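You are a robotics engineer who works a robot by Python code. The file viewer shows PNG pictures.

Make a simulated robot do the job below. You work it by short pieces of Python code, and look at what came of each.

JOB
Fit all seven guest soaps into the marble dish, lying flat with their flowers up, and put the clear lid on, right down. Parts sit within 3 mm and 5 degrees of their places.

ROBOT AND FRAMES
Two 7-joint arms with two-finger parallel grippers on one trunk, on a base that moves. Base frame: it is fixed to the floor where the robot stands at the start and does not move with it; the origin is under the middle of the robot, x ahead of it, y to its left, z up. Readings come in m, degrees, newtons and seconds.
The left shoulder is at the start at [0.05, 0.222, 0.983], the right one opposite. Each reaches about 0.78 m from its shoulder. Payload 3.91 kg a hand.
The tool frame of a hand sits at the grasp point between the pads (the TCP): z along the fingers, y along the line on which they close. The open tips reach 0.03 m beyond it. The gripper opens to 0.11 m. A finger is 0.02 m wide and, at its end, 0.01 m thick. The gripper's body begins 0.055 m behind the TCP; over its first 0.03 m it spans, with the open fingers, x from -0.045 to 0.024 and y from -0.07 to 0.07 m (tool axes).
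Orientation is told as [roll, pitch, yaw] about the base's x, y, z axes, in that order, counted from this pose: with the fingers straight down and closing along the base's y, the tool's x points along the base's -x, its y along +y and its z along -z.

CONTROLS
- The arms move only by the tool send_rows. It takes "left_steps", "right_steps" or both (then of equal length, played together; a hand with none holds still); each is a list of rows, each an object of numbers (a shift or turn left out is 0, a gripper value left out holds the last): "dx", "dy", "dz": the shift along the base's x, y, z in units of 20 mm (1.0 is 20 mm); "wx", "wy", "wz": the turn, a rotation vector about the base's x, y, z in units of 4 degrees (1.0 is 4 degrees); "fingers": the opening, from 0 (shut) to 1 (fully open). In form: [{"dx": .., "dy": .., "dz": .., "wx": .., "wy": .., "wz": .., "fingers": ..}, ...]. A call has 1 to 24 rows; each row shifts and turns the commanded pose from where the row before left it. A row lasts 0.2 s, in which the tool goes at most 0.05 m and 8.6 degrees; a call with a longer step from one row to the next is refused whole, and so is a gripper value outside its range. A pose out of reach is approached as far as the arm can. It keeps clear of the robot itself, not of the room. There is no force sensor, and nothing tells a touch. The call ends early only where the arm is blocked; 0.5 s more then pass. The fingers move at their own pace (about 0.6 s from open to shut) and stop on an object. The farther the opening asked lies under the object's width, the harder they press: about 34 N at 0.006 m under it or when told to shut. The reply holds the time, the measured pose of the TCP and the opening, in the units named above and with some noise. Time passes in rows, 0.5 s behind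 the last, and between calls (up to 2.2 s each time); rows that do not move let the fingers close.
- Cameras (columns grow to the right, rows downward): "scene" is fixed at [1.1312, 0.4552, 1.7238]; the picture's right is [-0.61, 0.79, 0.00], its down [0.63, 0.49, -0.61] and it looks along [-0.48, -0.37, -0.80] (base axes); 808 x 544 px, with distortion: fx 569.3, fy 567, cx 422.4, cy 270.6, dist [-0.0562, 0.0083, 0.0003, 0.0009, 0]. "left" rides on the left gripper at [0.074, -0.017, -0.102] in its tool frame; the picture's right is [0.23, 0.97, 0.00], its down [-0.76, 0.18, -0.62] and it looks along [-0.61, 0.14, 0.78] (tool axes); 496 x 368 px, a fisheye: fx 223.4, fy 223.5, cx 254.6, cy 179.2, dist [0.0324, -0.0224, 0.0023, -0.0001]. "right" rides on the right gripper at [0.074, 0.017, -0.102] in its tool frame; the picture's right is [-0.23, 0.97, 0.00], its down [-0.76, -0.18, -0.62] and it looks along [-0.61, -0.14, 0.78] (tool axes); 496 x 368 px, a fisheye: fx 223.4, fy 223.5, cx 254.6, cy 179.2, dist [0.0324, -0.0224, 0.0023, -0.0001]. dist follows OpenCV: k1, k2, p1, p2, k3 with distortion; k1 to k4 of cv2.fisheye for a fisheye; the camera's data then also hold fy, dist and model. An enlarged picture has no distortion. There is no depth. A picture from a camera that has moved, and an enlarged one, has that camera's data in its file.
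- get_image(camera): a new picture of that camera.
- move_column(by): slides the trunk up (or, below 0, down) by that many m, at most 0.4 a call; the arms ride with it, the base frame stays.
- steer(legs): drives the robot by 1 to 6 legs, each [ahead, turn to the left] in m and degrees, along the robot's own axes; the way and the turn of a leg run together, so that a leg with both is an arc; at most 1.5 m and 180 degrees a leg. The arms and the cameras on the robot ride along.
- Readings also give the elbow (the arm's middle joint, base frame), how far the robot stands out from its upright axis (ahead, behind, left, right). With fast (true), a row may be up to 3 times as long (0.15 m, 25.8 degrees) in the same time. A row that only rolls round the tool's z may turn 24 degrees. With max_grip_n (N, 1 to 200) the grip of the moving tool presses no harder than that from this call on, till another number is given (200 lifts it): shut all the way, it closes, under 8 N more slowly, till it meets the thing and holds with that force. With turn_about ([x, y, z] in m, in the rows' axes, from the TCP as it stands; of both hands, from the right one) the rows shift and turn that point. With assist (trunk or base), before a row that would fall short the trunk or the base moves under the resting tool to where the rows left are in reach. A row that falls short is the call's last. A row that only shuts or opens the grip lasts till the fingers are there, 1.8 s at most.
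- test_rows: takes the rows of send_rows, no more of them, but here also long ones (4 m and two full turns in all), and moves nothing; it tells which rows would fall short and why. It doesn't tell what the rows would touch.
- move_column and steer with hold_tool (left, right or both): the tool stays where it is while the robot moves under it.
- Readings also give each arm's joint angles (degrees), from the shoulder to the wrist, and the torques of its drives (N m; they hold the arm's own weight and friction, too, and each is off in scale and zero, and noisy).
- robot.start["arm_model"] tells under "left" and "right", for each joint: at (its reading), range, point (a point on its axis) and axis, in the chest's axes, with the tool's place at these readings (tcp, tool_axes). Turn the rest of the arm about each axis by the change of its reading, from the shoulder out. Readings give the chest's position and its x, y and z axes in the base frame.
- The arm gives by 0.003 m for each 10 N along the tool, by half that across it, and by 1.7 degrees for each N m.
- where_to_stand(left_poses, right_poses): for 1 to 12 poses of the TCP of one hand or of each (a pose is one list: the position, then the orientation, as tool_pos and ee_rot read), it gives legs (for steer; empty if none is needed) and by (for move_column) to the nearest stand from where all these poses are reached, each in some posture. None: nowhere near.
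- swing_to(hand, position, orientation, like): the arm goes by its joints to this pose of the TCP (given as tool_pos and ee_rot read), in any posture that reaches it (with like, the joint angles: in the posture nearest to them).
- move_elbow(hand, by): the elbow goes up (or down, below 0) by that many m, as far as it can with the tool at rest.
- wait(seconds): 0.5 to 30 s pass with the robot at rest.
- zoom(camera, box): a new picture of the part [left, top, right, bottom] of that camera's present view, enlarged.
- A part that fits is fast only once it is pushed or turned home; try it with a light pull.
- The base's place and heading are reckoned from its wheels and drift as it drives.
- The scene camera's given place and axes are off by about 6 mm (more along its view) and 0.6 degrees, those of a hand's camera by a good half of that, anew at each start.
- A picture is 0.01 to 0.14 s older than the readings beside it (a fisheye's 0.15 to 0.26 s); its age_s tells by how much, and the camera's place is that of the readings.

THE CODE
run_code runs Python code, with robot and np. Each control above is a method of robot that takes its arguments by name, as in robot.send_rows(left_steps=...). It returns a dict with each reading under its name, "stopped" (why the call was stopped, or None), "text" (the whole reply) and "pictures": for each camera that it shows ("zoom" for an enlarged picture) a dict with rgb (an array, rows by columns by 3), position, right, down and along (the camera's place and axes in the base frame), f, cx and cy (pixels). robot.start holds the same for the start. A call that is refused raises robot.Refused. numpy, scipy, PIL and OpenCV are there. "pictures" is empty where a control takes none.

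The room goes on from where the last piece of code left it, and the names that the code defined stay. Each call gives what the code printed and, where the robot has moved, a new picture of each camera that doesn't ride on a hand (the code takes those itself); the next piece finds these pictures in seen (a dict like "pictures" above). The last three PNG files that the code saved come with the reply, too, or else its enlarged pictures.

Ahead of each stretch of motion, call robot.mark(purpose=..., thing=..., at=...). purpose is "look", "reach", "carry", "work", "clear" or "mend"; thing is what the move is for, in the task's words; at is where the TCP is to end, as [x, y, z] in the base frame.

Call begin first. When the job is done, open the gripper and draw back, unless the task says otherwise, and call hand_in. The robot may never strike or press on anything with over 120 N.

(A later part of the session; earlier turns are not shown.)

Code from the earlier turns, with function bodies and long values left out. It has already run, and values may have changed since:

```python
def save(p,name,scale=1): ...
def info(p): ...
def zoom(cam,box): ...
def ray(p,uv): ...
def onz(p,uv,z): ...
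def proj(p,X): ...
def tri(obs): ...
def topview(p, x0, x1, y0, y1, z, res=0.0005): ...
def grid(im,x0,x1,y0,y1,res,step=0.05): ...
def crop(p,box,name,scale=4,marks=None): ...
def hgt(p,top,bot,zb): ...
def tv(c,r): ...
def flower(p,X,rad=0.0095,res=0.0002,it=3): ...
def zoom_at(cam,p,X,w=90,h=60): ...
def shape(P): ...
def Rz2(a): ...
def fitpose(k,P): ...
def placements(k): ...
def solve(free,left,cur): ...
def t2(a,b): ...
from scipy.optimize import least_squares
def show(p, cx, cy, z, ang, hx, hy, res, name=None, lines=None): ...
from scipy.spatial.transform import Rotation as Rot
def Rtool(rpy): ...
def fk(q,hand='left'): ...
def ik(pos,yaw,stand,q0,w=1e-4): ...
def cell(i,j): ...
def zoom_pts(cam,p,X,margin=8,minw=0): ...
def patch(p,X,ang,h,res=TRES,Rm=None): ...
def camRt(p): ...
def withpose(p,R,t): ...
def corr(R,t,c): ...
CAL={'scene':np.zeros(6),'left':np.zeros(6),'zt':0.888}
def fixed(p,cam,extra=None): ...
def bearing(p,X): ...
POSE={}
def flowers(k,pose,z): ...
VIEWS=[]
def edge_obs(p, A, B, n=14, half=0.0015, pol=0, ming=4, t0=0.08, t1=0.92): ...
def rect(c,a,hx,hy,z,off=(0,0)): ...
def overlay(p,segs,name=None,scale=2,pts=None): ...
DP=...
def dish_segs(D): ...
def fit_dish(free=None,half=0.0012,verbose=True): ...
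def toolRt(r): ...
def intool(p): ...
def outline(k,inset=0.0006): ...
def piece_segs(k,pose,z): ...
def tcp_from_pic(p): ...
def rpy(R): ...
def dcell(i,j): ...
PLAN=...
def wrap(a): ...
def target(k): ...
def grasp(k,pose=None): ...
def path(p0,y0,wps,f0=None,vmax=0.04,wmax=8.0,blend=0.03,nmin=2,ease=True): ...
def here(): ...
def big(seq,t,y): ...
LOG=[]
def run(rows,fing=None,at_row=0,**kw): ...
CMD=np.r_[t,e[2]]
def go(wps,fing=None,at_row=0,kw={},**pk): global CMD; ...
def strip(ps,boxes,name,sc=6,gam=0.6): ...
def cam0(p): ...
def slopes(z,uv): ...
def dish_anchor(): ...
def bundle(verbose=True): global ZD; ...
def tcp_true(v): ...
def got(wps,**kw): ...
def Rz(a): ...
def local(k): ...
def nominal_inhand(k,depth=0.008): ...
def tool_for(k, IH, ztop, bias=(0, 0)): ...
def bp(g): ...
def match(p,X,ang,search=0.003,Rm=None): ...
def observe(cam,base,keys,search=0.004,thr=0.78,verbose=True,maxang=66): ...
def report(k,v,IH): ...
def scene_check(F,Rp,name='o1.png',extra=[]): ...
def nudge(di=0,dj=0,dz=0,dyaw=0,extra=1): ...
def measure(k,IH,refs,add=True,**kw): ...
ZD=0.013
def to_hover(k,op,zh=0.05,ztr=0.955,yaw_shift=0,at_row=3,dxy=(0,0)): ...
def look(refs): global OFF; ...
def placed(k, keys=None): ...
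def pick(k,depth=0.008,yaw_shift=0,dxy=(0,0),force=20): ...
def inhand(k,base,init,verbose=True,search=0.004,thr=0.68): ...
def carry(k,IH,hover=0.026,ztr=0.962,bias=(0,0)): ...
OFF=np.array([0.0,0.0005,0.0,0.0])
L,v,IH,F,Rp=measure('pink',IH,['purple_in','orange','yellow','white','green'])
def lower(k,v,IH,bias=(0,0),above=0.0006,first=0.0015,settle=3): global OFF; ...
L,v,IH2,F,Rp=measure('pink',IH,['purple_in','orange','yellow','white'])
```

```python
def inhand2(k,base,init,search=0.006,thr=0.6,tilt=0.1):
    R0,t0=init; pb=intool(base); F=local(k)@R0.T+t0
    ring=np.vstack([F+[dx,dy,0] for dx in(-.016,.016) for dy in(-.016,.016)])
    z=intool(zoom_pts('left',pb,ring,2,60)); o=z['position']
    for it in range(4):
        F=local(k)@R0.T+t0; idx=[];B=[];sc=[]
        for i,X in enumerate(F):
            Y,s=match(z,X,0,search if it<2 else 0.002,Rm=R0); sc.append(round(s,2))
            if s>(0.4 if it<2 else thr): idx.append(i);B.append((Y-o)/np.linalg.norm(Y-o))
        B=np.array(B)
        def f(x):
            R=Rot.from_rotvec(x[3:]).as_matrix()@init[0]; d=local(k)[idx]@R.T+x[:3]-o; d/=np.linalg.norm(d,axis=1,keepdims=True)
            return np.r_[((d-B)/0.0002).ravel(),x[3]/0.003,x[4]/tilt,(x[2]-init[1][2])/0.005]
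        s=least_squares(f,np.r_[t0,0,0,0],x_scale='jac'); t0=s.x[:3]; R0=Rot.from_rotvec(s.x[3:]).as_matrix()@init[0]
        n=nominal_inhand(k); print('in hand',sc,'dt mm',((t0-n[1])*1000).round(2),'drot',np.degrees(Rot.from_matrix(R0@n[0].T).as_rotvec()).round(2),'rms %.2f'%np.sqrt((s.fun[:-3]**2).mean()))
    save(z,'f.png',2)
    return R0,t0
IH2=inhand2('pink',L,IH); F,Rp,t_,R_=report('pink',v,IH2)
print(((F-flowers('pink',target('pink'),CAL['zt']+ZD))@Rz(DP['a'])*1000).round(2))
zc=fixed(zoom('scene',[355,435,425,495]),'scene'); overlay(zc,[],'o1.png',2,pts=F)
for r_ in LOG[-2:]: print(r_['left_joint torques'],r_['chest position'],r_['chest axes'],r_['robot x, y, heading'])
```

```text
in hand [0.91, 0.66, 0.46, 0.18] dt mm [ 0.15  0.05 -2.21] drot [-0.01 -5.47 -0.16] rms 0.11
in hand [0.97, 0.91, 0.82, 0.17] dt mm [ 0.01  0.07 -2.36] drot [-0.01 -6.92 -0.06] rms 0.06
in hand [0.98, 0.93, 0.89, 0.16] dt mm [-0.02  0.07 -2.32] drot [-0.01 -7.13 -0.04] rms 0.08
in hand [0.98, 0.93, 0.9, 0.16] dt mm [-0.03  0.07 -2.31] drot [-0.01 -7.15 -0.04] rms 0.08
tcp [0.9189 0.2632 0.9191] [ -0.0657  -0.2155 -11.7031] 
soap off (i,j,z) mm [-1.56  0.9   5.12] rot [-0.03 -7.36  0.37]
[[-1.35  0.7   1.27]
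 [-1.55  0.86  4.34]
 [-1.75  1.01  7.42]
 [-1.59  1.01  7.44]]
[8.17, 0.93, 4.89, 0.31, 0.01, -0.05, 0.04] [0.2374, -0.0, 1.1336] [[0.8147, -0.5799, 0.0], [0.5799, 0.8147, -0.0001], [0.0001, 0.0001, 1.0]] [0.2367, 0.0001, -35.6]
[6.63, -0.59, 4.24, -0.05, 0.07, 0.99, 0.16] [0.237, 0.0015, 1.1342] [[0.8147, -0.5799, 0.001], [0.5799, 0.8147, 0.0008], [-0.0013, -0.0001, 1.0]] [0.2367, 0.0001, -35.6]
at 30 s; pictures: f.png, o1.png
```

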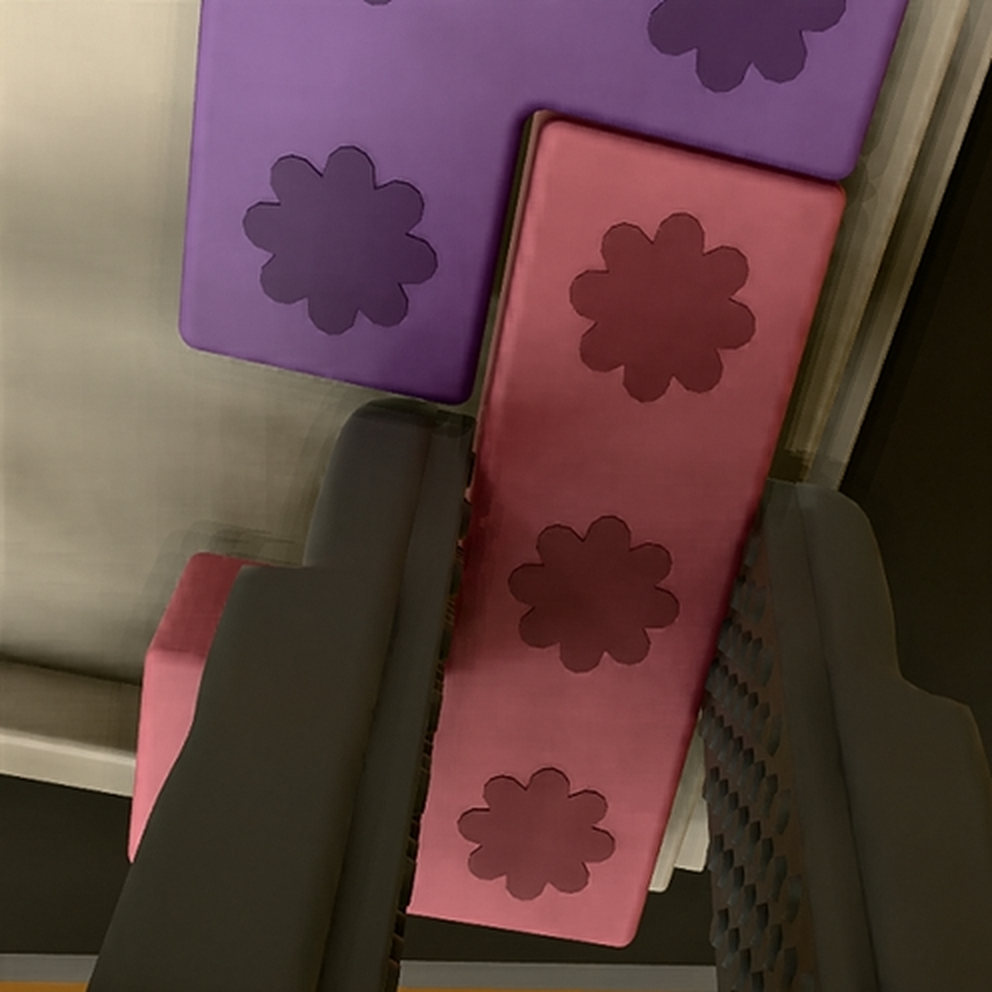

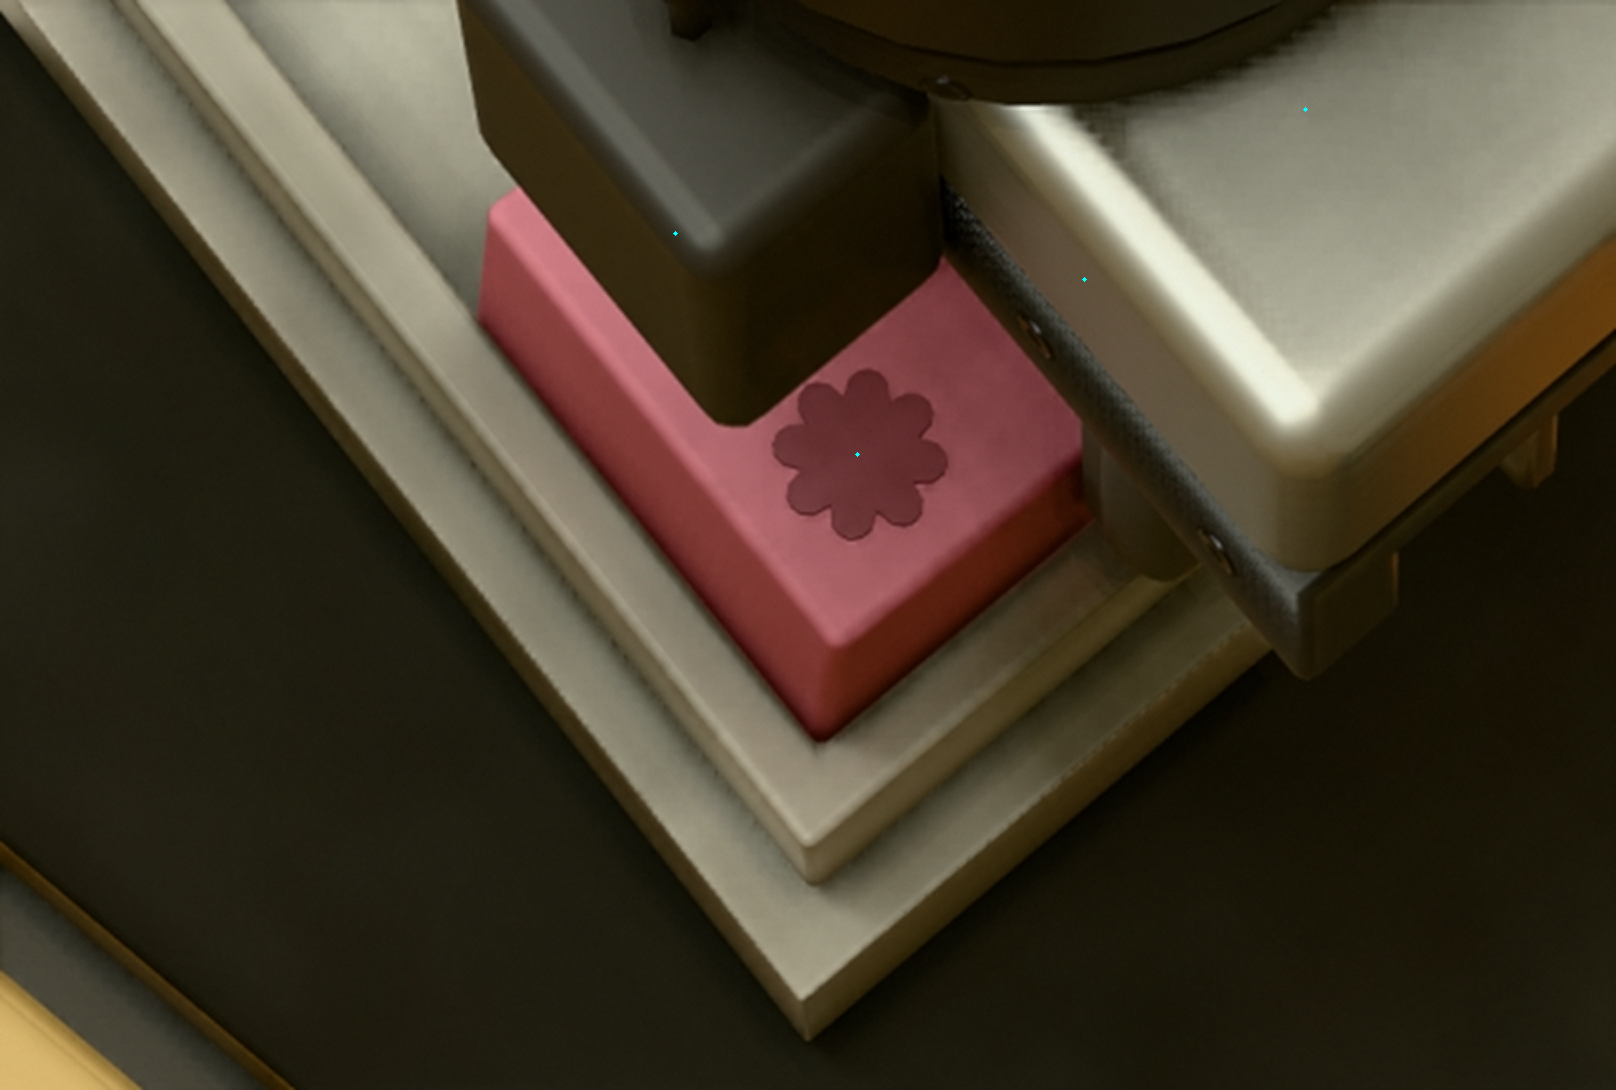

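```python
VIEWS.pop()
robot.mark(purpose='mend',thing='pink guest soap',at=[0.919,0.263,0.919])
d=Rz(DP['a'])@np.array([-0.8,0,2.3])/1000; CMD[:3]+=d
r=run([dict(dx=float(d[0]/0.02),dy=float(d[1]/0.02),dz=float(d[2]/0.02)),{'fingers':0.031/0.11},{},{},{}])
L,t,e=here(); save(L,'l.png',2)
v=observe('left',L,['purple_in','orange','white'],thr=0.6); VIEWS.append(v); bundle(False)
t_,R_=tcp_true(v); tg=target('pink'); guess=(R_.T@Rz(tg[2]),R_.T@(np.r_[tg[:2],CAL['zt']+ZD]-t_))
IH3=inhand2('pink',L,guess); F,Rp,t_,R_=report('pink',v,IH3)
print(((F-flowers('pink',target('pink'),CAL['zt']+ZD))@Rz(DP['a'])*1000).round(2))
zs=scene_check(F,Rp)
```

```text
n 5 t 31.9 tcp [0.9192, 0.2609, 0.9188] [0.0, -0.3, -11.6] w 0.0312 q [84.6, 77.8, -88.4, 61.8, 90.7, -85.9, 7.7] chest [0.2391, -0.0004, 1.1342]
purple_in [(0.96, [-0.5, -0.0]), (0.98, [-0.4, -0.1]), (0.98, [-0.5, -0.2]), (0.98, [-0.4, -0.2])]
orange [(0.94, [-0.5, -0.6]), (0.96, [-0.4, -0.6]), (0.92, [-0.3, -0.6]), (0.92, [-0.3, -0.6])]
white [(0.62, [-0.8, 0.5]), (0.61, [-0.8, 0.7]), '-', '-']
in hand [0.97, 0.94, 0.87, 0.18] dt mm [-1.45 -0.    1.85] drot [-0.    0.28  0.49] rms 0.12
in hand [0.97, 0.93, 0.87, 0.18] dt mm [-1.45 -0.    1.86] drot [-0.    0.29  0.49] rms 0.12
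in hand [0.97, 0.93, 0.87, 0] dt mm [-1.46 -0.    1.86] drot [-0.    0.29  0.49] rms 0.12
in hand [0.97, 0.93, 0.87, 0] dt mm [-1.45 -0.    1.86] drot [-0.    0.29  0.49] rms 0.12
tcp [0.9197 0.2621 0.918 ] [ -0.0007  -0.1622 -11.733 ] 
soap off (i,j,z) mm [ 0.72  0.05 -0.16] rot [-0.    0.13 -0.16]
[[ 0.74  0.13 -0.09]
 [ 0.74  0.07 -0.15]
 [ 0.74 -0.   -0.2 ]
 [ 0.67 -0.   -0.2 ]]
scene flower 0.87 [-0.18 -0.06  0.  ]
dish edges mm {'slab1': 0.06, 'slab2': 0.05, 'slab3': -0.06, 'in0': -0.05, 'in1': 0.04, 'in2': -0.06, 'in3': -0.05}
at 32 s; pictures: scene, l.png, f.png, o1.png
```

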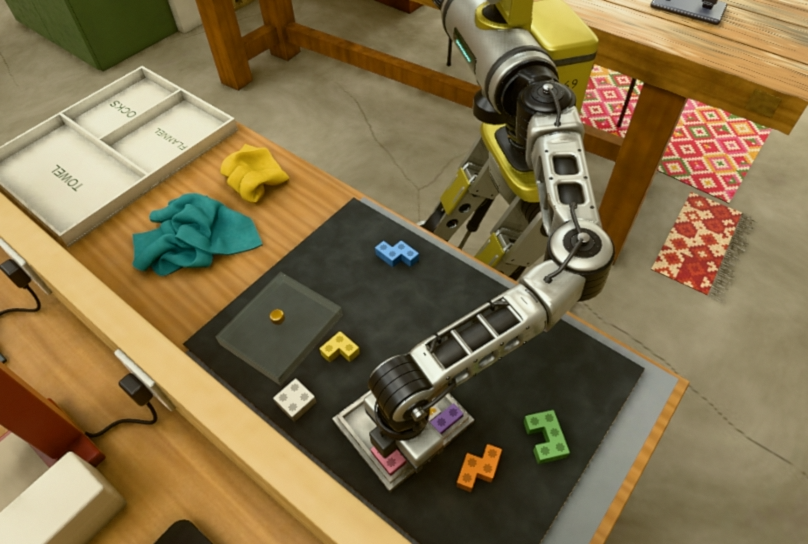

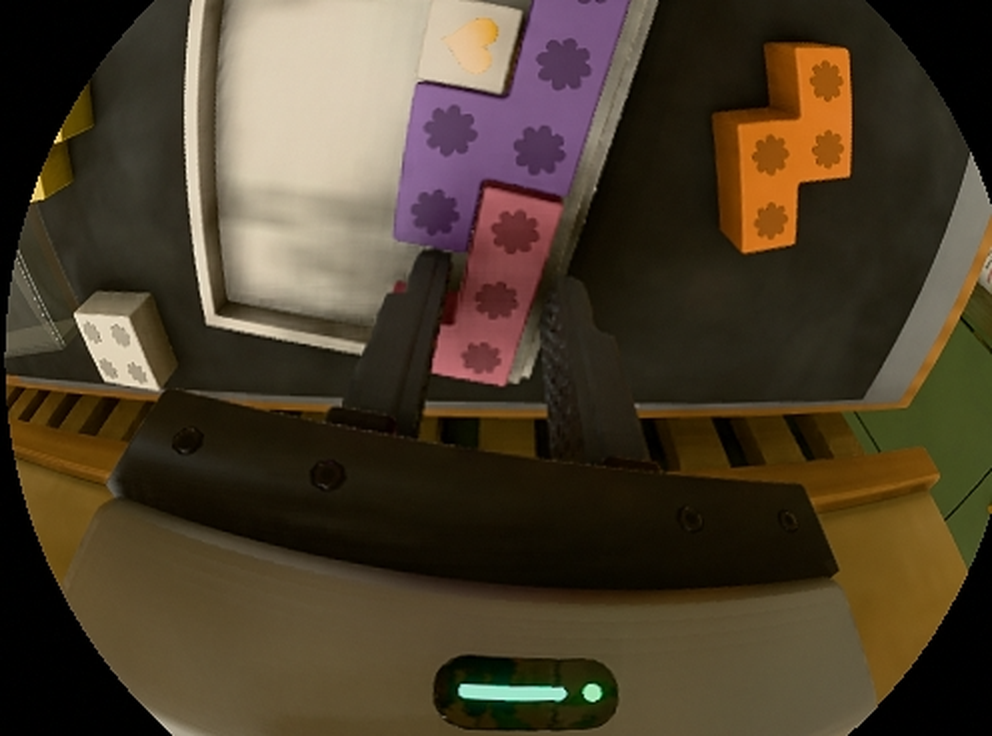

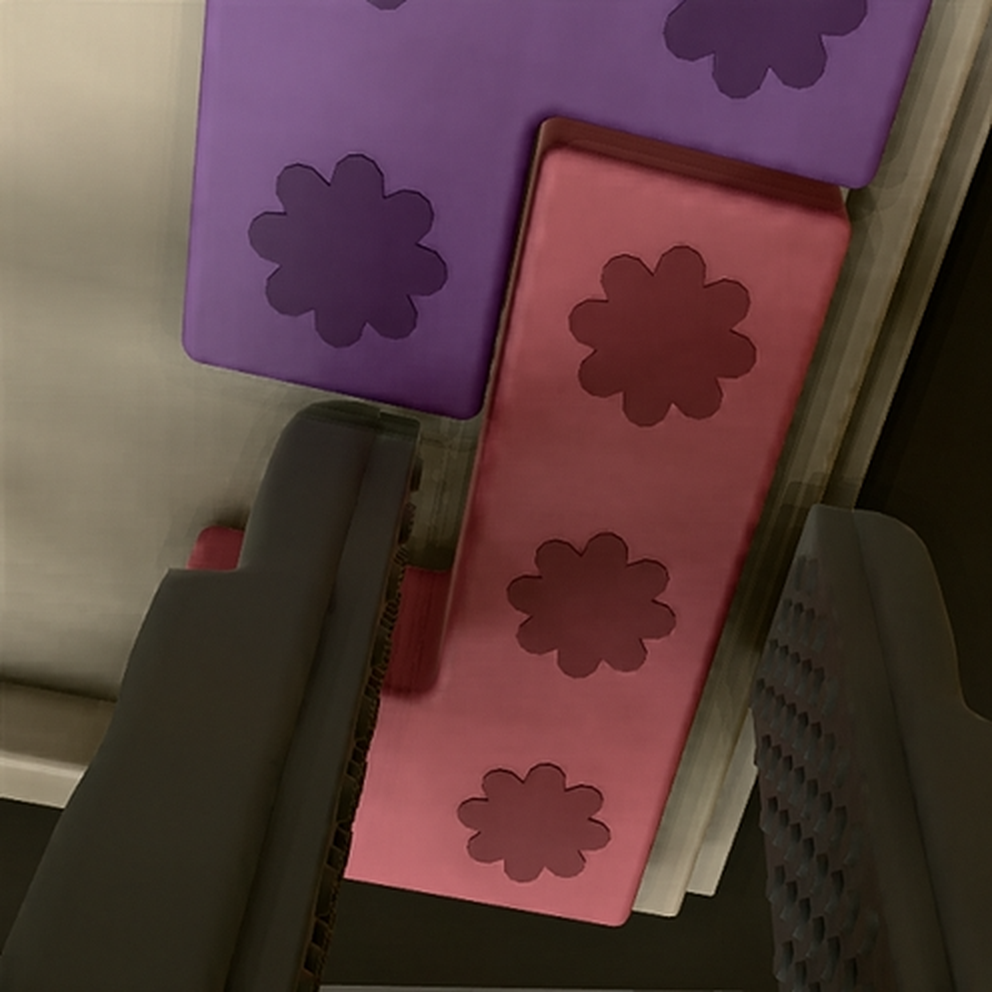

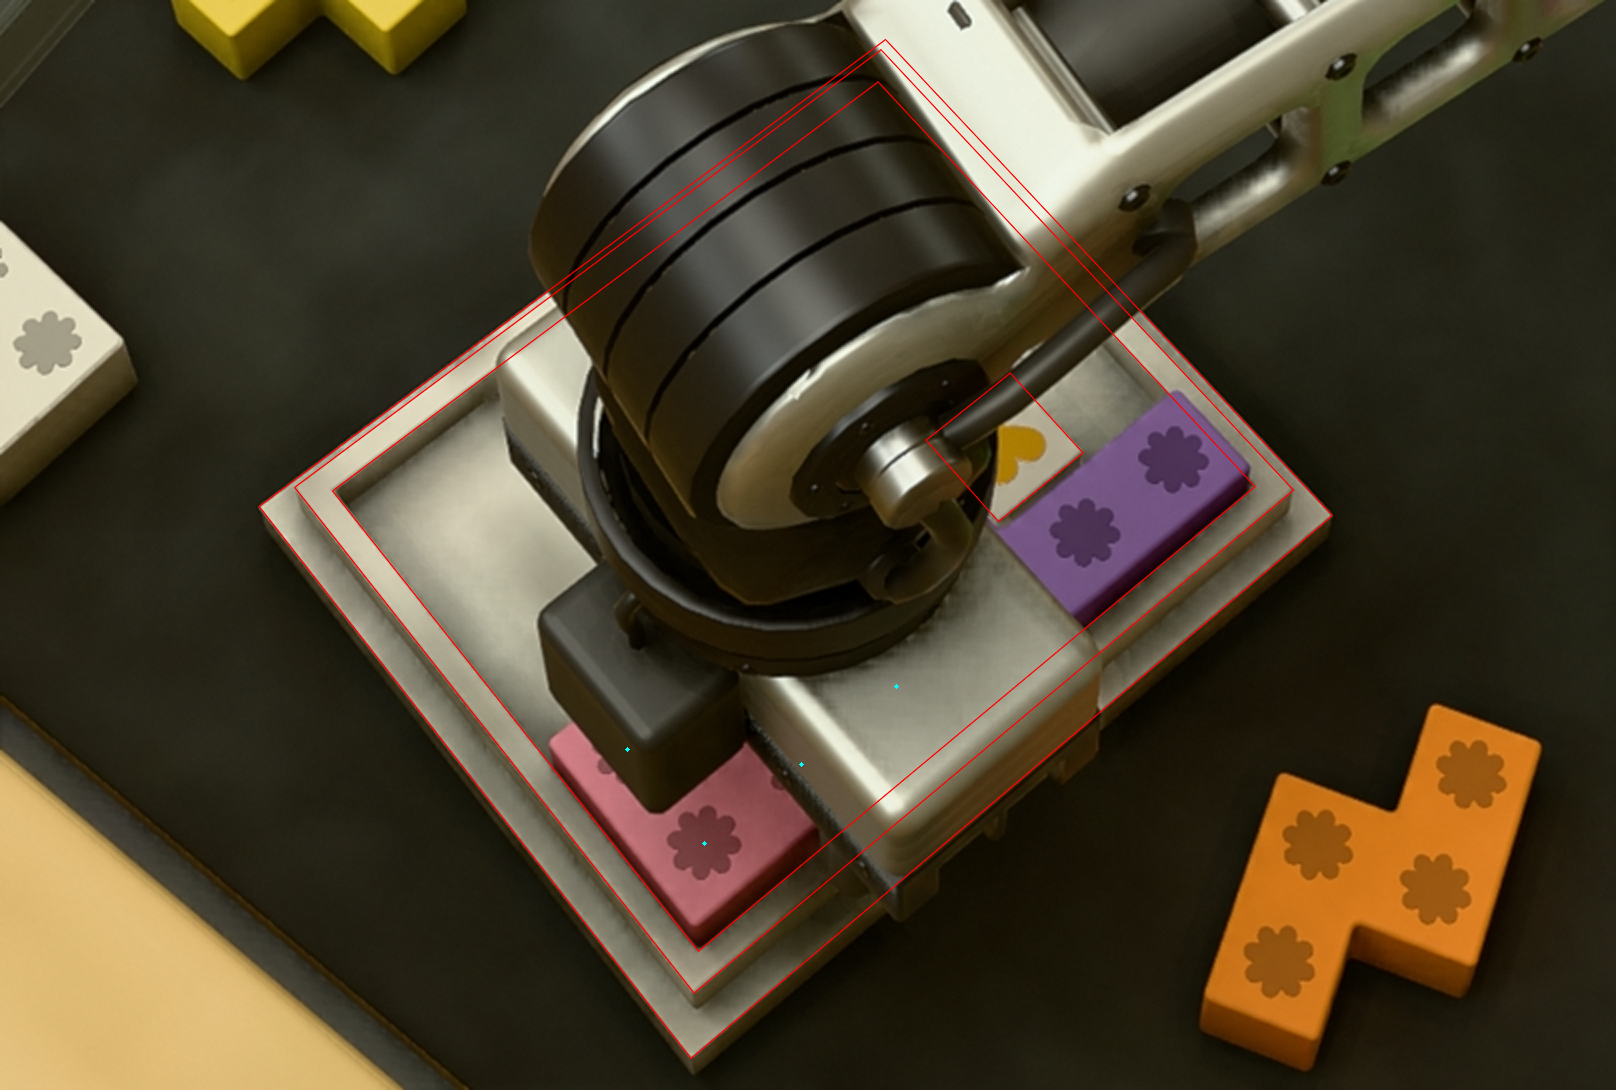

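```python
OFF=CMD-np.r_[t_,CMD[3]+wrap(rpy(R_)[2]-CMD[3])]; print(OFF)
def to_hover(k,op,zh=0.045,ztr=0.952,yaw_shift=0,at_row=2,dxy=(0,0),settle=3):
    g,yw,rot=grasp(k); yw+=yaw_shift; c0=CMD-OFF; zt=CAL['zt']; g=g+dxy
    robot.mark(purpose='reach',thing=k+' guest soap',at=[float(g[0]),float(g[1]),float(zt+0.022)])
    up=[dict(dz=0.006/0.02),dict(dz=0.012/0.02)]; CMD[2]+=0.018
    tw=[([c0[0],c0[1],ztr],c0[3]),([*g,ztr],yw),([*g,zt+zh],yw)]
    rows=path(CMD[:3],CMD[3],[(np.array(p,float)+OFF[:3],y+OFF[3],None) for p,y in tw],blend=0.018)
    CMD[:]=np.r_[tw[-1][0],tw[-1][1]]+OFF
    return run(up+rows+[{}]*settle,op,at_row)
r=to_hover('orange',0.060)
zs=placed('pink',['purple','pink'])
L,v=look(['orange','green','purple_in','pink_in'])
```

```text
[-0.      0.0006  0.0003 -0.0225]
n 11 t 34.2 tcp [0.8655, 0.3586, 0.9274] [-0.2, -0.1, 16.8] w 0.0602 q [83.8, 94.4, -87.0, 70.3, 91.6, -86.9, 28.1] chest [0.2384, -0.0001, 1.1285]
purple off (i,j) mm {(3, 3): [-0.31, 0.47], (2, 3): [-0.32, 0.45], (2, 4): [-0.33, 0.46]}
pink off (i,j) mm {(3, 4): [0.6, 0.08], (4, 4): [0.59, 0.01], (5, 4): [0.59, -0.06], (5, 3): [0.51, -0.07]}
orange [(0.9, [0.6, -1.0]), (0.96, [0.7, -1.0]), (0.96, [0.6, -1.0]), (0.98, [0.6, -1.1])]
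green [(0.95, [0.5, -1.6]), (0.95, [0.5, -1.7]), (0.95, [0.6, -1.6]), (0.95, [0.7, -1.6]), (0.97, [0.7, -1.5])]
purple_in [(0.86, [0.8, -0.8]), (0.87, [0.7, -0.9]), (0.9, [0.6, -0.9]), (0.95, [0.6, -1.0]), (0.97, [0.6, -1.1])]
pink_in [(0.73, [1.3, -0.8]), (0.71, [1.4, -0.8]), (0.68, [1.4, -0.9]), (0.67, [1.4, -0.9])]
scene [1.5 5.6 0.5] [-0.24  0.13  0.01] left [ 3.  -0.2  6.2] [-0.17  0.19 -0.05] zt 0.8812 zd 0.0130
rms [0.29, 0.46, 0.32, 0.48, 0.27, 0.67, 0.22, 0.73, 0.53, 0.53, 0.75]
true [0.8648 0.3601 0.926 ] [-0.2246 -0.0182 16.7842] OFF [0.0002 0.0005 0.0005 0.001 ]
at 34 s; pictures: scene, s.png, l.png
```

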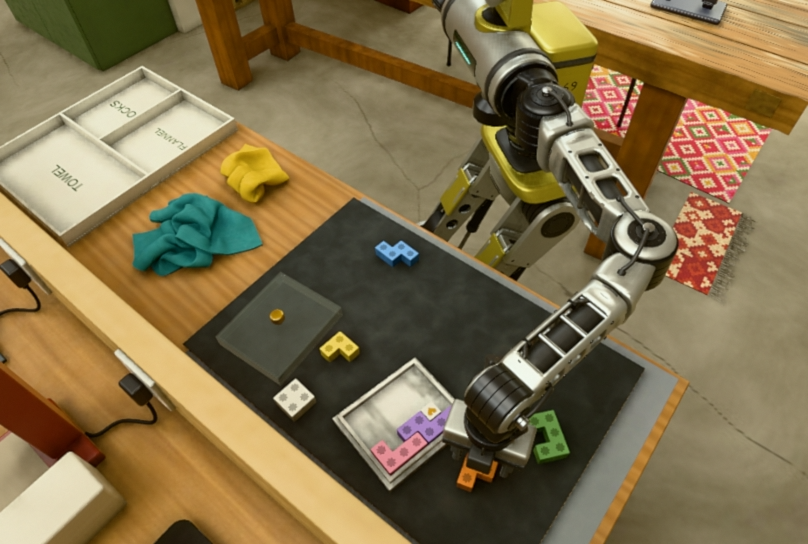

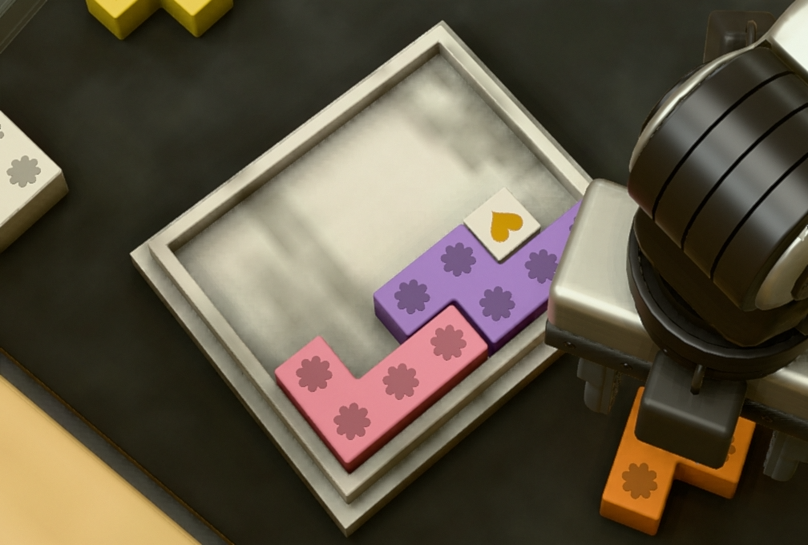

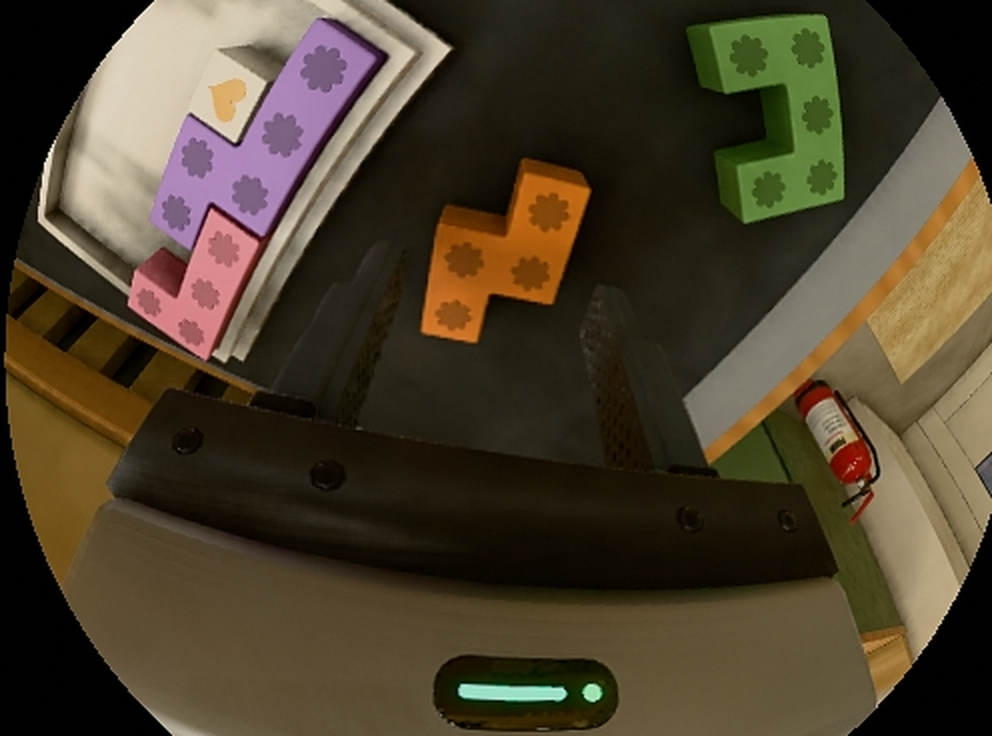

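```python
fit_dish(free=['x','y','a']); ANCH=dish_anchor()
IN={'purple':None,'pink':None}
def placed(keys,save_=True):
    zs=fixed(zoom('scene',[330,352,480,494]),'scene')
    for kk in keys:
        tg=target(kk); z=CAL['zt']+ZD; F=flowers(kk,POSE.get(kk+'_in',tg),z); Y=[];I=[]
        for i,X in enumerate(F):
            y,s=match(zs,X,tg[2],0.003)
            if s>0.85: Y.append(y);I.append(i)
        if len(I)<2: print(kk,'not seen',I); continue
        Y=np.array(Y); s=least_squares(lambda x:(flowers(kk,x,z)[I]-Y)[:,:2].ravel()*1000,tg,x_scale='jac'); POSE[kk+'_in']=s.x
        D=(Y-flowers(kk,tg,z)[I])@Rz(DP['a'])*1000
        print(kk,'yaw %.2f'%(s.x[2]-tg[2]),{tuple(PLAN[kk]['cells'][i]):d[:2].round(2).tolist() for i,d in zip(I,D)})
    if save_: save(zs,'s.png')
    return zs
def localize(L,refs,verbose=False):
    v=observe('left',L,refs,thr=0.66,verbose=verbose)
    X=np.array([flowers(k.split('_')[0],POSE[k],CAL['zt']+(ZD if '_in' in k else 0))[i] for k,i,b in v['obs']]); B=np.array([b for k,i,b in v['obs']])
    R0,t0=corr(*v['Rt'],CAL['left'])
    def f(e):
        R,t=corr(R0,t0,e); d=(X-t)@R; d/=np.linalg.norm(d,axis=1,keepdims=True)
        return np.r_[((d-B)/0.0003).ravel(),e[:3]/0.0012,e[3:]/0.002]
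    s=least_squares(f,np.zeros(6),x_scale='jac',loss='soft_l1',f_scale=2); v['e']=s.x
    print('refs',len(B),'rms %.2f'%np.sqrt((s.fun[:-6]**2).mean()),'e',(s.x*1000).round(1)); return v
def measure(k,IH,refs):
    global OFF
    L,t,e=here(); save(L,'l.png',2)
    IH2=inhand(k,L,IH); v=localize(L,refs)
    F,Rp,t_,R_=report(k,v,IH2); OFF=CMD-np.r_[t_,CMD[3]+wrap(rpy(R_)[2]-CMD[3])]; print('OFF ij',(Rz(DP['a']).T@OFF[:3]*1000).round(2),round(OFF[3],2))
    bot=(F-0.022*Rp[:,2]-flowers(k,target(k),CAL['zt']+ZD-0.022))@Rz(DP['a'])*1000
    print('bottom',{tuple(c):b.round(2).tolist() for c,b in zip(PLAN[k]['cells'],bot)})
    return L,v,IH2,F,Rp
def look(refs):
    global OFF
    L,t,e=here(); save(L,'l.png',2); v=localize(L,refs)
    t_,R_=tcp_true(v); OFF=CMD-np.r_[t_,CMD[3]+wrap(rpy(R_)[2]-CMD[3])]; print('true',t_,rpy(R_),'OFF',OFF); return L,v
zs=placed(['purple','pink'],False)
L,v=look(['orange','green','purple_in','pink_in'])
IH=pick('orange')
```

```text
{'x': 0.87542, 'y': 0.22243, 'a': -12.06371, 'zf': -0.00897, 'zr': 0.00261, 'zp': 0.01264, 'ix': 0.07251, 'iy': 0.06049, 'ox': 0.078, 'oy': 0.06612, 'sx': 0.08427, 'sy': 0.07232, 'ph': 0.01132}
0 {'in0': 0.04, 'in1': -0.08, 'in2': -0.09, 'in3': -0.06, 'out1': -0.0, 'out2': -0.07, 'slab1': -0.05, 'slab2': -0.07, 'slab3': 0.1, 'post0': 0.1, 'post1': 0.02, 'post2': -0.09, 'post3': -0.0}
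1 {'in2': 0.06, 'in3': -0.01, 'out2': 0.1, 'slab2': -0.01, 'slab3': 0.02, 'post0': -0.07, 'post1': 0.03, 'post2': 0.05, 'post3': -0.0}
2 {'in1': -0.09, 'in2': 0.13, 'out1': -0.03, 'out2': 0.16, 'slab1': -0.08, 'slab2': 0.11}
3 {'in0': -0.19, 'in3': -0.07, 'slab3': 0.0, 'post0': -0.18, 'post3': -0.09}
4 {'in0': -0.14, 'in1': -0.09, 'out1': -0.02, 'slab1': -0.08}
5 {'in0': 0.13, 'in1': 0.17, 'in2': -0.02, 'in3': -0.07, 'out0': 0.09, 'out1': 0.22, 'out2': 0.13, 'out3': -0.01, 'slab0': 0.09, 'slab3': 0.01, 'post0': 0.26, 'post1': 0.14, 'post2': 0.04, 'post3': -0.2}
6 {'in0': -0.13, 'out0': -0.17, 'in1': 0.1, 'out1': -0.2, 'slab1': -0.06}
7 {'in1': 0.07, 'out1': -0.28, 'slab1': -0.07, 'slab2': -0.11, 'out2': -0.21, 'in2': -0.01}
8 {'in0': 0.28, 'out0': -0.07, 'in1': 0.14, 'out1': -0.02, 'slab1': -0.08}
purple yaw 0.04 {(3, 3): [-0.36, 0.41], (2, 3): [-0.37, 0.39], (2, 4): [-0.38, 0.4]}
pink yaw -0.18 {(3, 4): [0.55, 0.02], (4, 4): [0.54, -0.04], (5, 4): [0.53, -0.12], (5, 3): [0.45, -0.12]}
refs 18 rms 0.43 e [ 1.1  0.3 -0.1  1.3 -0.9  2.6]
true [0.8647 0.3601 0.926 ] [-0.1982 -0.103  16.7792] OFF [0.0003 0.0005 0.0005 0.006 ]
n 5 t 35.3 tcp [0.8664, 0.3593, 0.9039] [-0.2, -0.2, 16.8] w 0.0602 q [81.4, 93.8, -89.4, 69.8, 93.4, -82.5, 28.0] chest [0.2384, -0.0001, 1.1285]
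n 1 t 36.4 tcp [0.8664, 0.3591, 0.9038] [-0.2, -0.2, 16.7] w 0.047 q [81.4, 93.8, -89.4, 69.8, 93.4, -82.4, 28.0] chest [0.2384, -0.0001, 1.1285]
in hand [0.86, 0.94, 0.93, 0.97] dt mm [-0.02  0.05  0.07] drot [-0.13  0.24 -0.21] rms 0.47
at 36 s; pictures: scene, l.png
```

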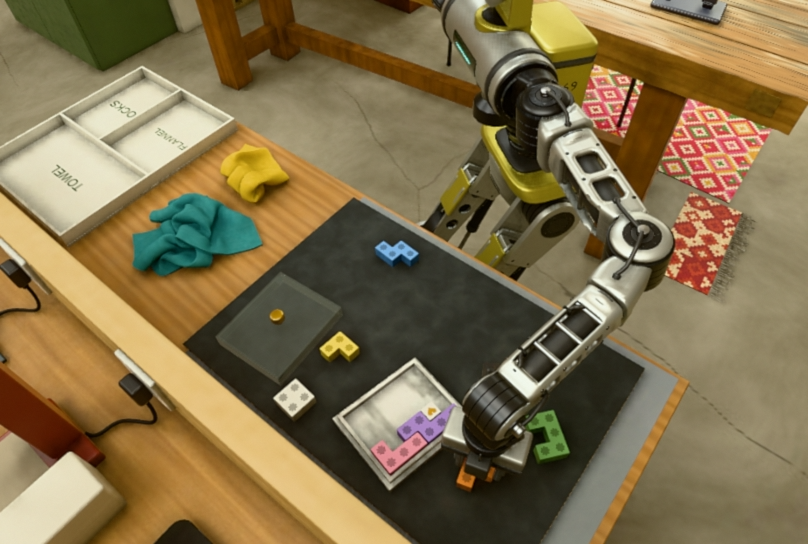

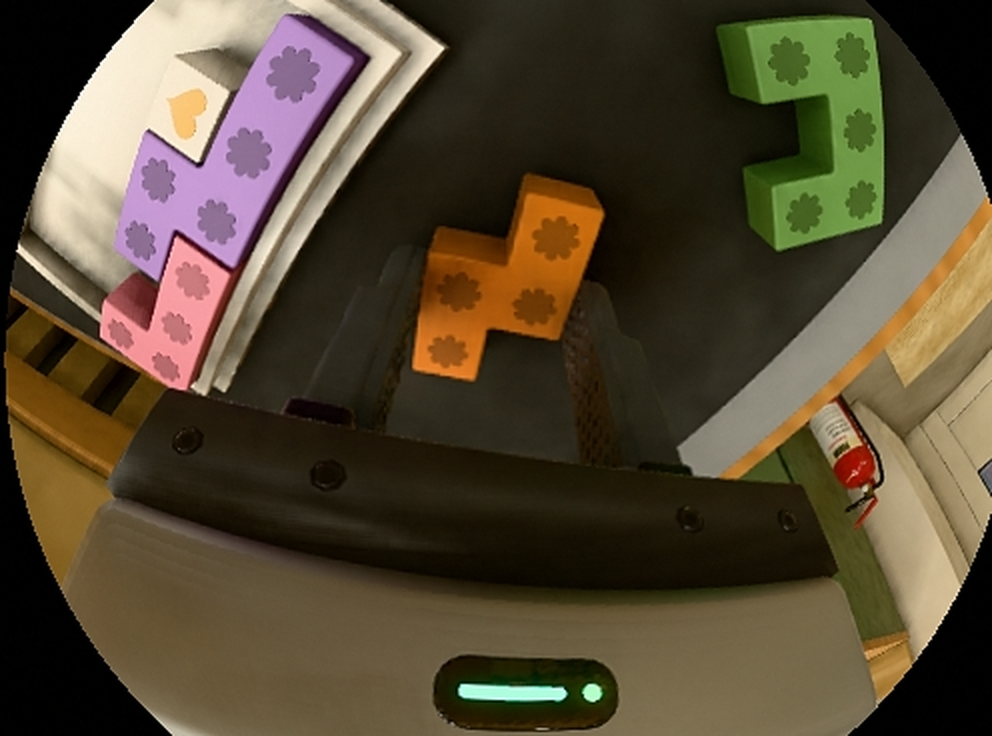

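```python
def carry(k,IH,hover=0.026,ztr=0.962,bias=(0,0),then=0.0,settle=3):
    pos,yaw=tool_for(k,IH,CAL['zt']+ZD,np.array(bias)/1000); c0=CMD-OFF; yaw=c0[3]+wrap(yaw-c0[3])
    robot.mark(purpose='carry',thing=k+' guest soap',at=[float(a) for a in tool_for(k,IH,CAL['zt']+ZD)[0]])
    tw=[([c0[0],c0[1],ztr],c0[3]),([pos[0],pos[1],ztr],yaw),(pos+[0,0,hover],yaw)]
    rows=path(CMD[:3],CMD[3],[(np.array(p,float)+OFF[:3],y+OFF[3],None) for p,y in tw],blend=0.028,vmax=0.03)
    CMD[:]=np.r_[tw[-1][0],tw[-1][1]]+OFF
    if then:
        w=np.array([1,1,1,0.7,0.4]); rows+=[dict(dz=float(-then*a/w.sum()/0.02)) for a in w]; CMD[2]-=then
    return run(rows+[{}]*settle)
OFF=np.array([0.0,0.0005,0.0003,0.0])
r=carry('orange',IH,hover=0.024,bias=(-3,3),then=0.021)
L,v,IH,F,Rp=measure('orange',IH,['purple_in','pink_in','yellow','white']); zs=scene_check(F,Rp)
```

```text
n 18 t 40.1 tcp [0.902, 0.1829, 0.92] [-0.2, 0.0, -12.0] w 0.047 q [82.5, 74.5, -83.9, 72.6, 88.6, -88.3, 21.5] chest [0.2385, -0.0001, 1.1289]
in hand [0.84, 0.92, 0.93, 0.97] dt mm [0.01 0.05 0.03] drot [-0.22  0.33 -0.24] rms 0.32
refs 12 rms 0.26 e [-0.4  0.4  0.5 -0.7 -0.1  0.9]
tcp [0.9018 0.183  0.9194] [ -0.1334   0.0521 -11.9363] 
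soap off (i,j,z) mm [-2.    2.98  3.18] rot [0.09 0.38 0.37]
OFF ij [-1.15  0.46  0.16] -0.33
bottom {(5, 0): [-2.07, 3.17, 3.0], (4, 0): [-2.07, 3.01, 3.16], (4, 1): [-2.22, 3.01, 3.2], (3, 1): [-2.22, 2.86, 3.36]}
dish edges mm {'slab1': 0.01, 'slab2': -0.07, 'slab3': -0.07, 'in0': -0.13, 'in1': -0.03, 'in2': -0.13, 'in3': 0.04}
at 40 s; pictures: scene, l.png, o1.png
```

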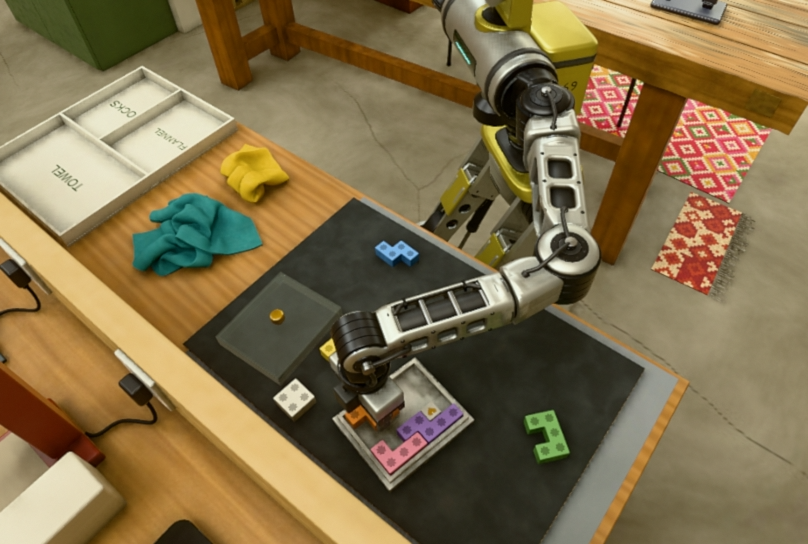

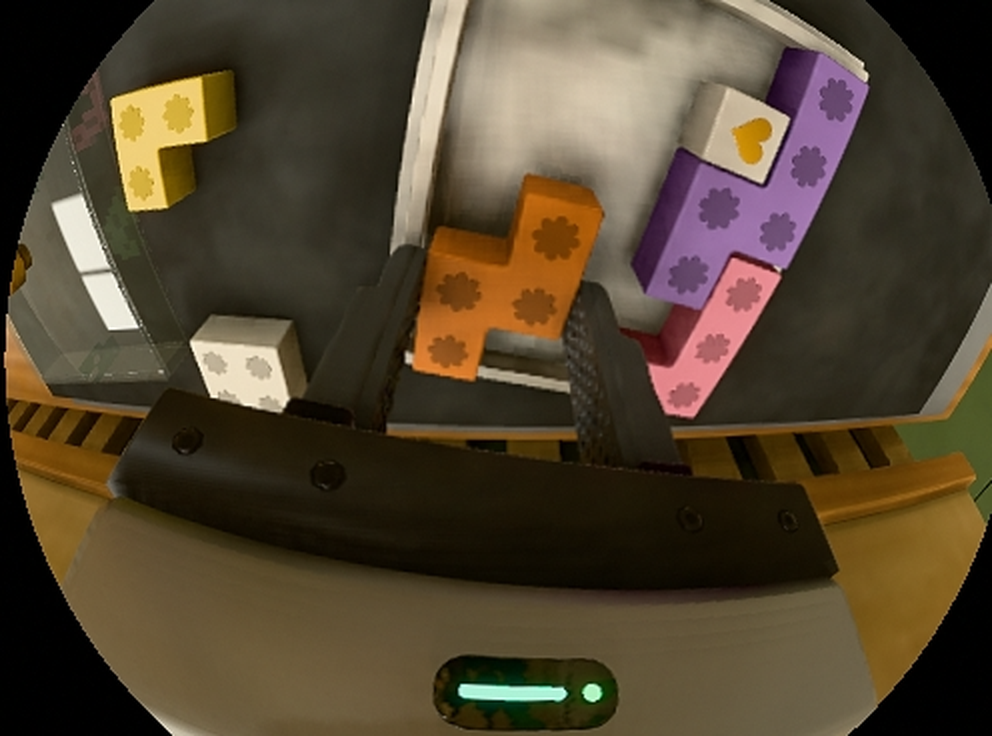

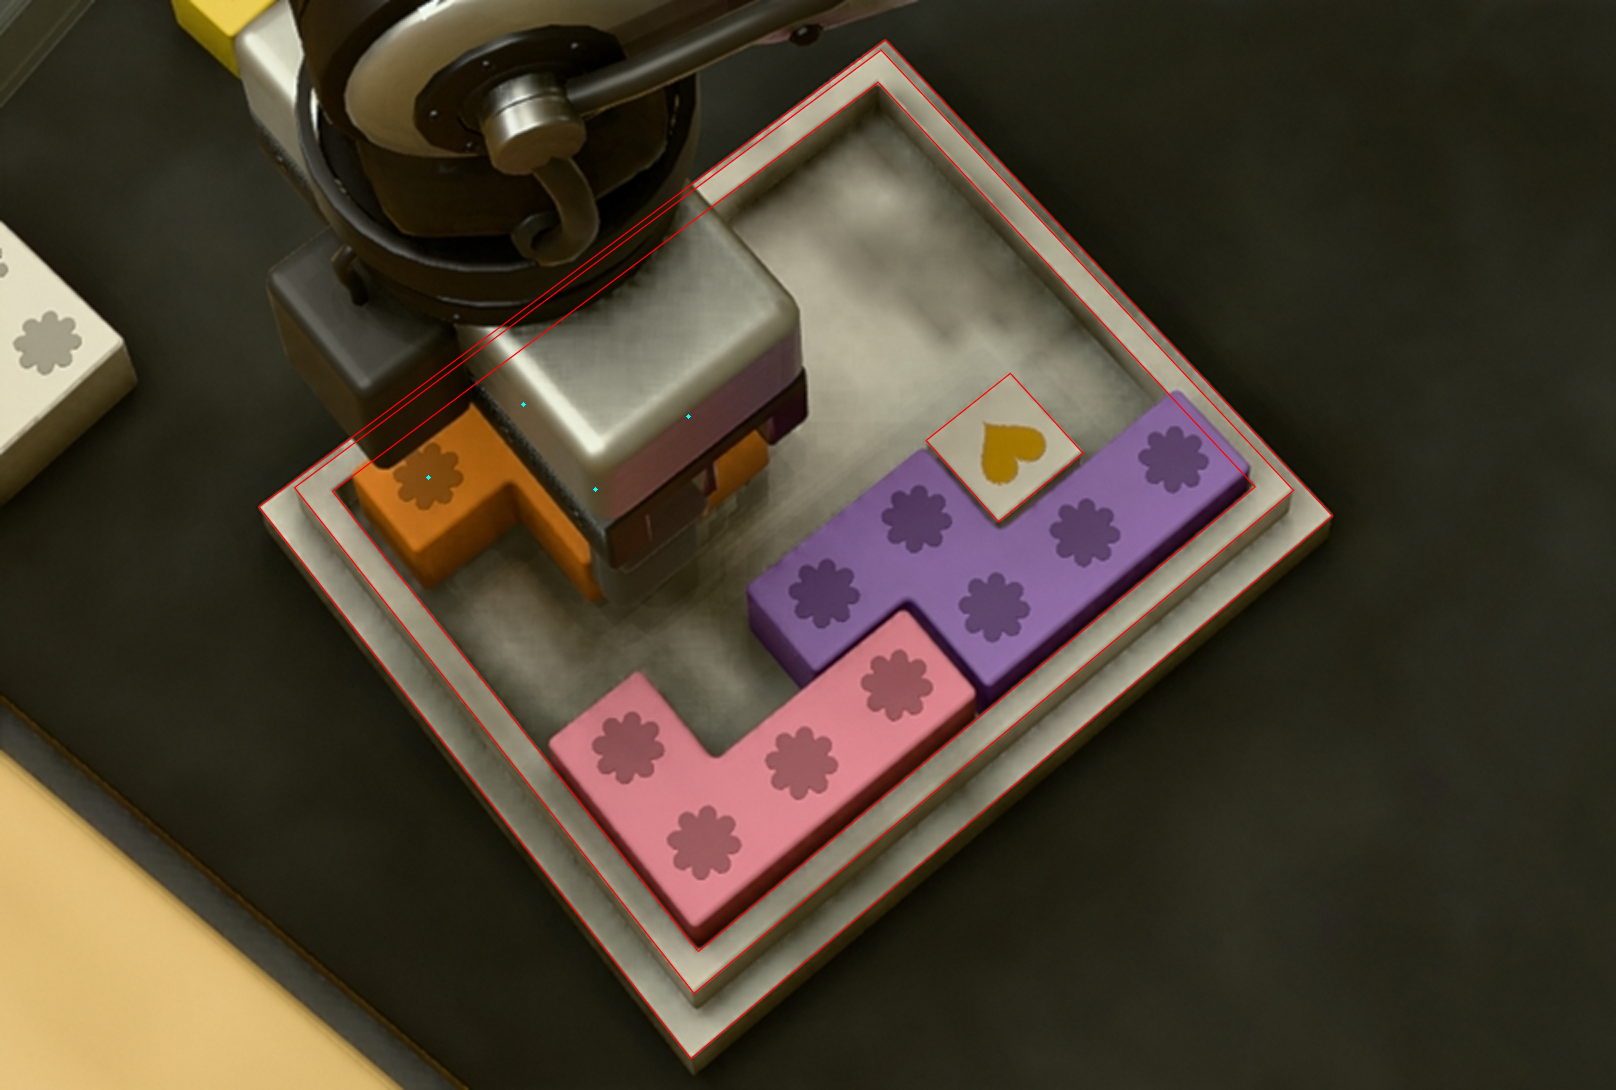

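```python
def shift(k,v,IH,bias=(0,0),above=0.4,n=3,settle=3,gain=1.0):
    t_,R_=tcp_true(v); Rp=R_@IH[0]; tp=t_+R_@IH[1]; tg=target(k); Rd=Rz(DP['a'])
    dyaw=wrap(tg[2]-np.degrees(np.arctan2(Rp[1,0],Rp[0,0])))
    want=np.r_[tg[:2],CAL['zt']+ZD-0.022+above/1000]+Rd@np.r_[np.array(bias)/1000,0]
    d=want-(t_+Rz(dyaw)@(tp-0.022*Rp[:,2]-t_)); d[:2]*=gain; print('shift ijz mm',(Rd.T@d*1000).round(2),'yaw',round(dyaw,2))
    assert np.abs(d[:2]).max()<0.006 and abs(dyaw)<2 and -0.03<d[2]<0.002
    wl=np.zeros(n); wl[:max(1,min(2,n-1))]=1; wl/=wl.sum(); wz=np.ones(n); wz[0]=0.5; wz[-1]=0.7; wz/=wz.sum()
    rows=[dict(dx=d[0]*a/0.02,dy=d[1]*a/0.02,dz=d[2]*b/0.02,wz=dyaw*a/4) for a,b in zip(wl,wz)]+[{}]*settle
    CMD[:]=CMD+np.r_[d,dyaw]
    return run([{k_:float(x) for k_,x in r.items()} for r in rows])
r=shift('orange',v,IH,bias=(0,-0.1),above=0.4)
L,v,IH2,F,Rp=measure('orange',IH,['purple_in','pink_in','yellow','white'])
```

```text
shift ijz mm [ 2.15 -3.11 -2.78] yaw -0.37
n 6 t 41.4 tcp [0.9029, 0.1784, 0.9173] [-0.2, 0.0, -12.4] w 0.047 q [82.2, 74.0, -83.9, 72.2, 88.6, -87.9, 21.1] chest [0.2385, -0.0001, 1.1289]
in hand [0.84, 0.92, 0.93, 0.97] dt mm [ 0.03  0.05 -0.  ] drot [-0.28  0.37 -0.26] rms 0.29
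refs 12 rms 0.30 e [ 0.5  0.7 -0.1 -1.4 -0.2  2.6]
tcp [0.903  0.1803 0.9164] [ -0.1523   0.0523 -12.4429] 
soap off (i,j,z) mm [-0.31  0.57  0.21] rot [ 0.13  0.42 -0.12]
OFF ij [-0.72 -0.26  0.38] -0.19
bottom {(5, 0): [-0.49, 0.57, 0.0], (4, 0): [-0.49, 0.62, 0.18], (4, 1): [-0.44, 0.62, 0.23], (3, 1): [-0.44, 0.67, 0.41]}
at 41 s; pictures: scene, l.png
```

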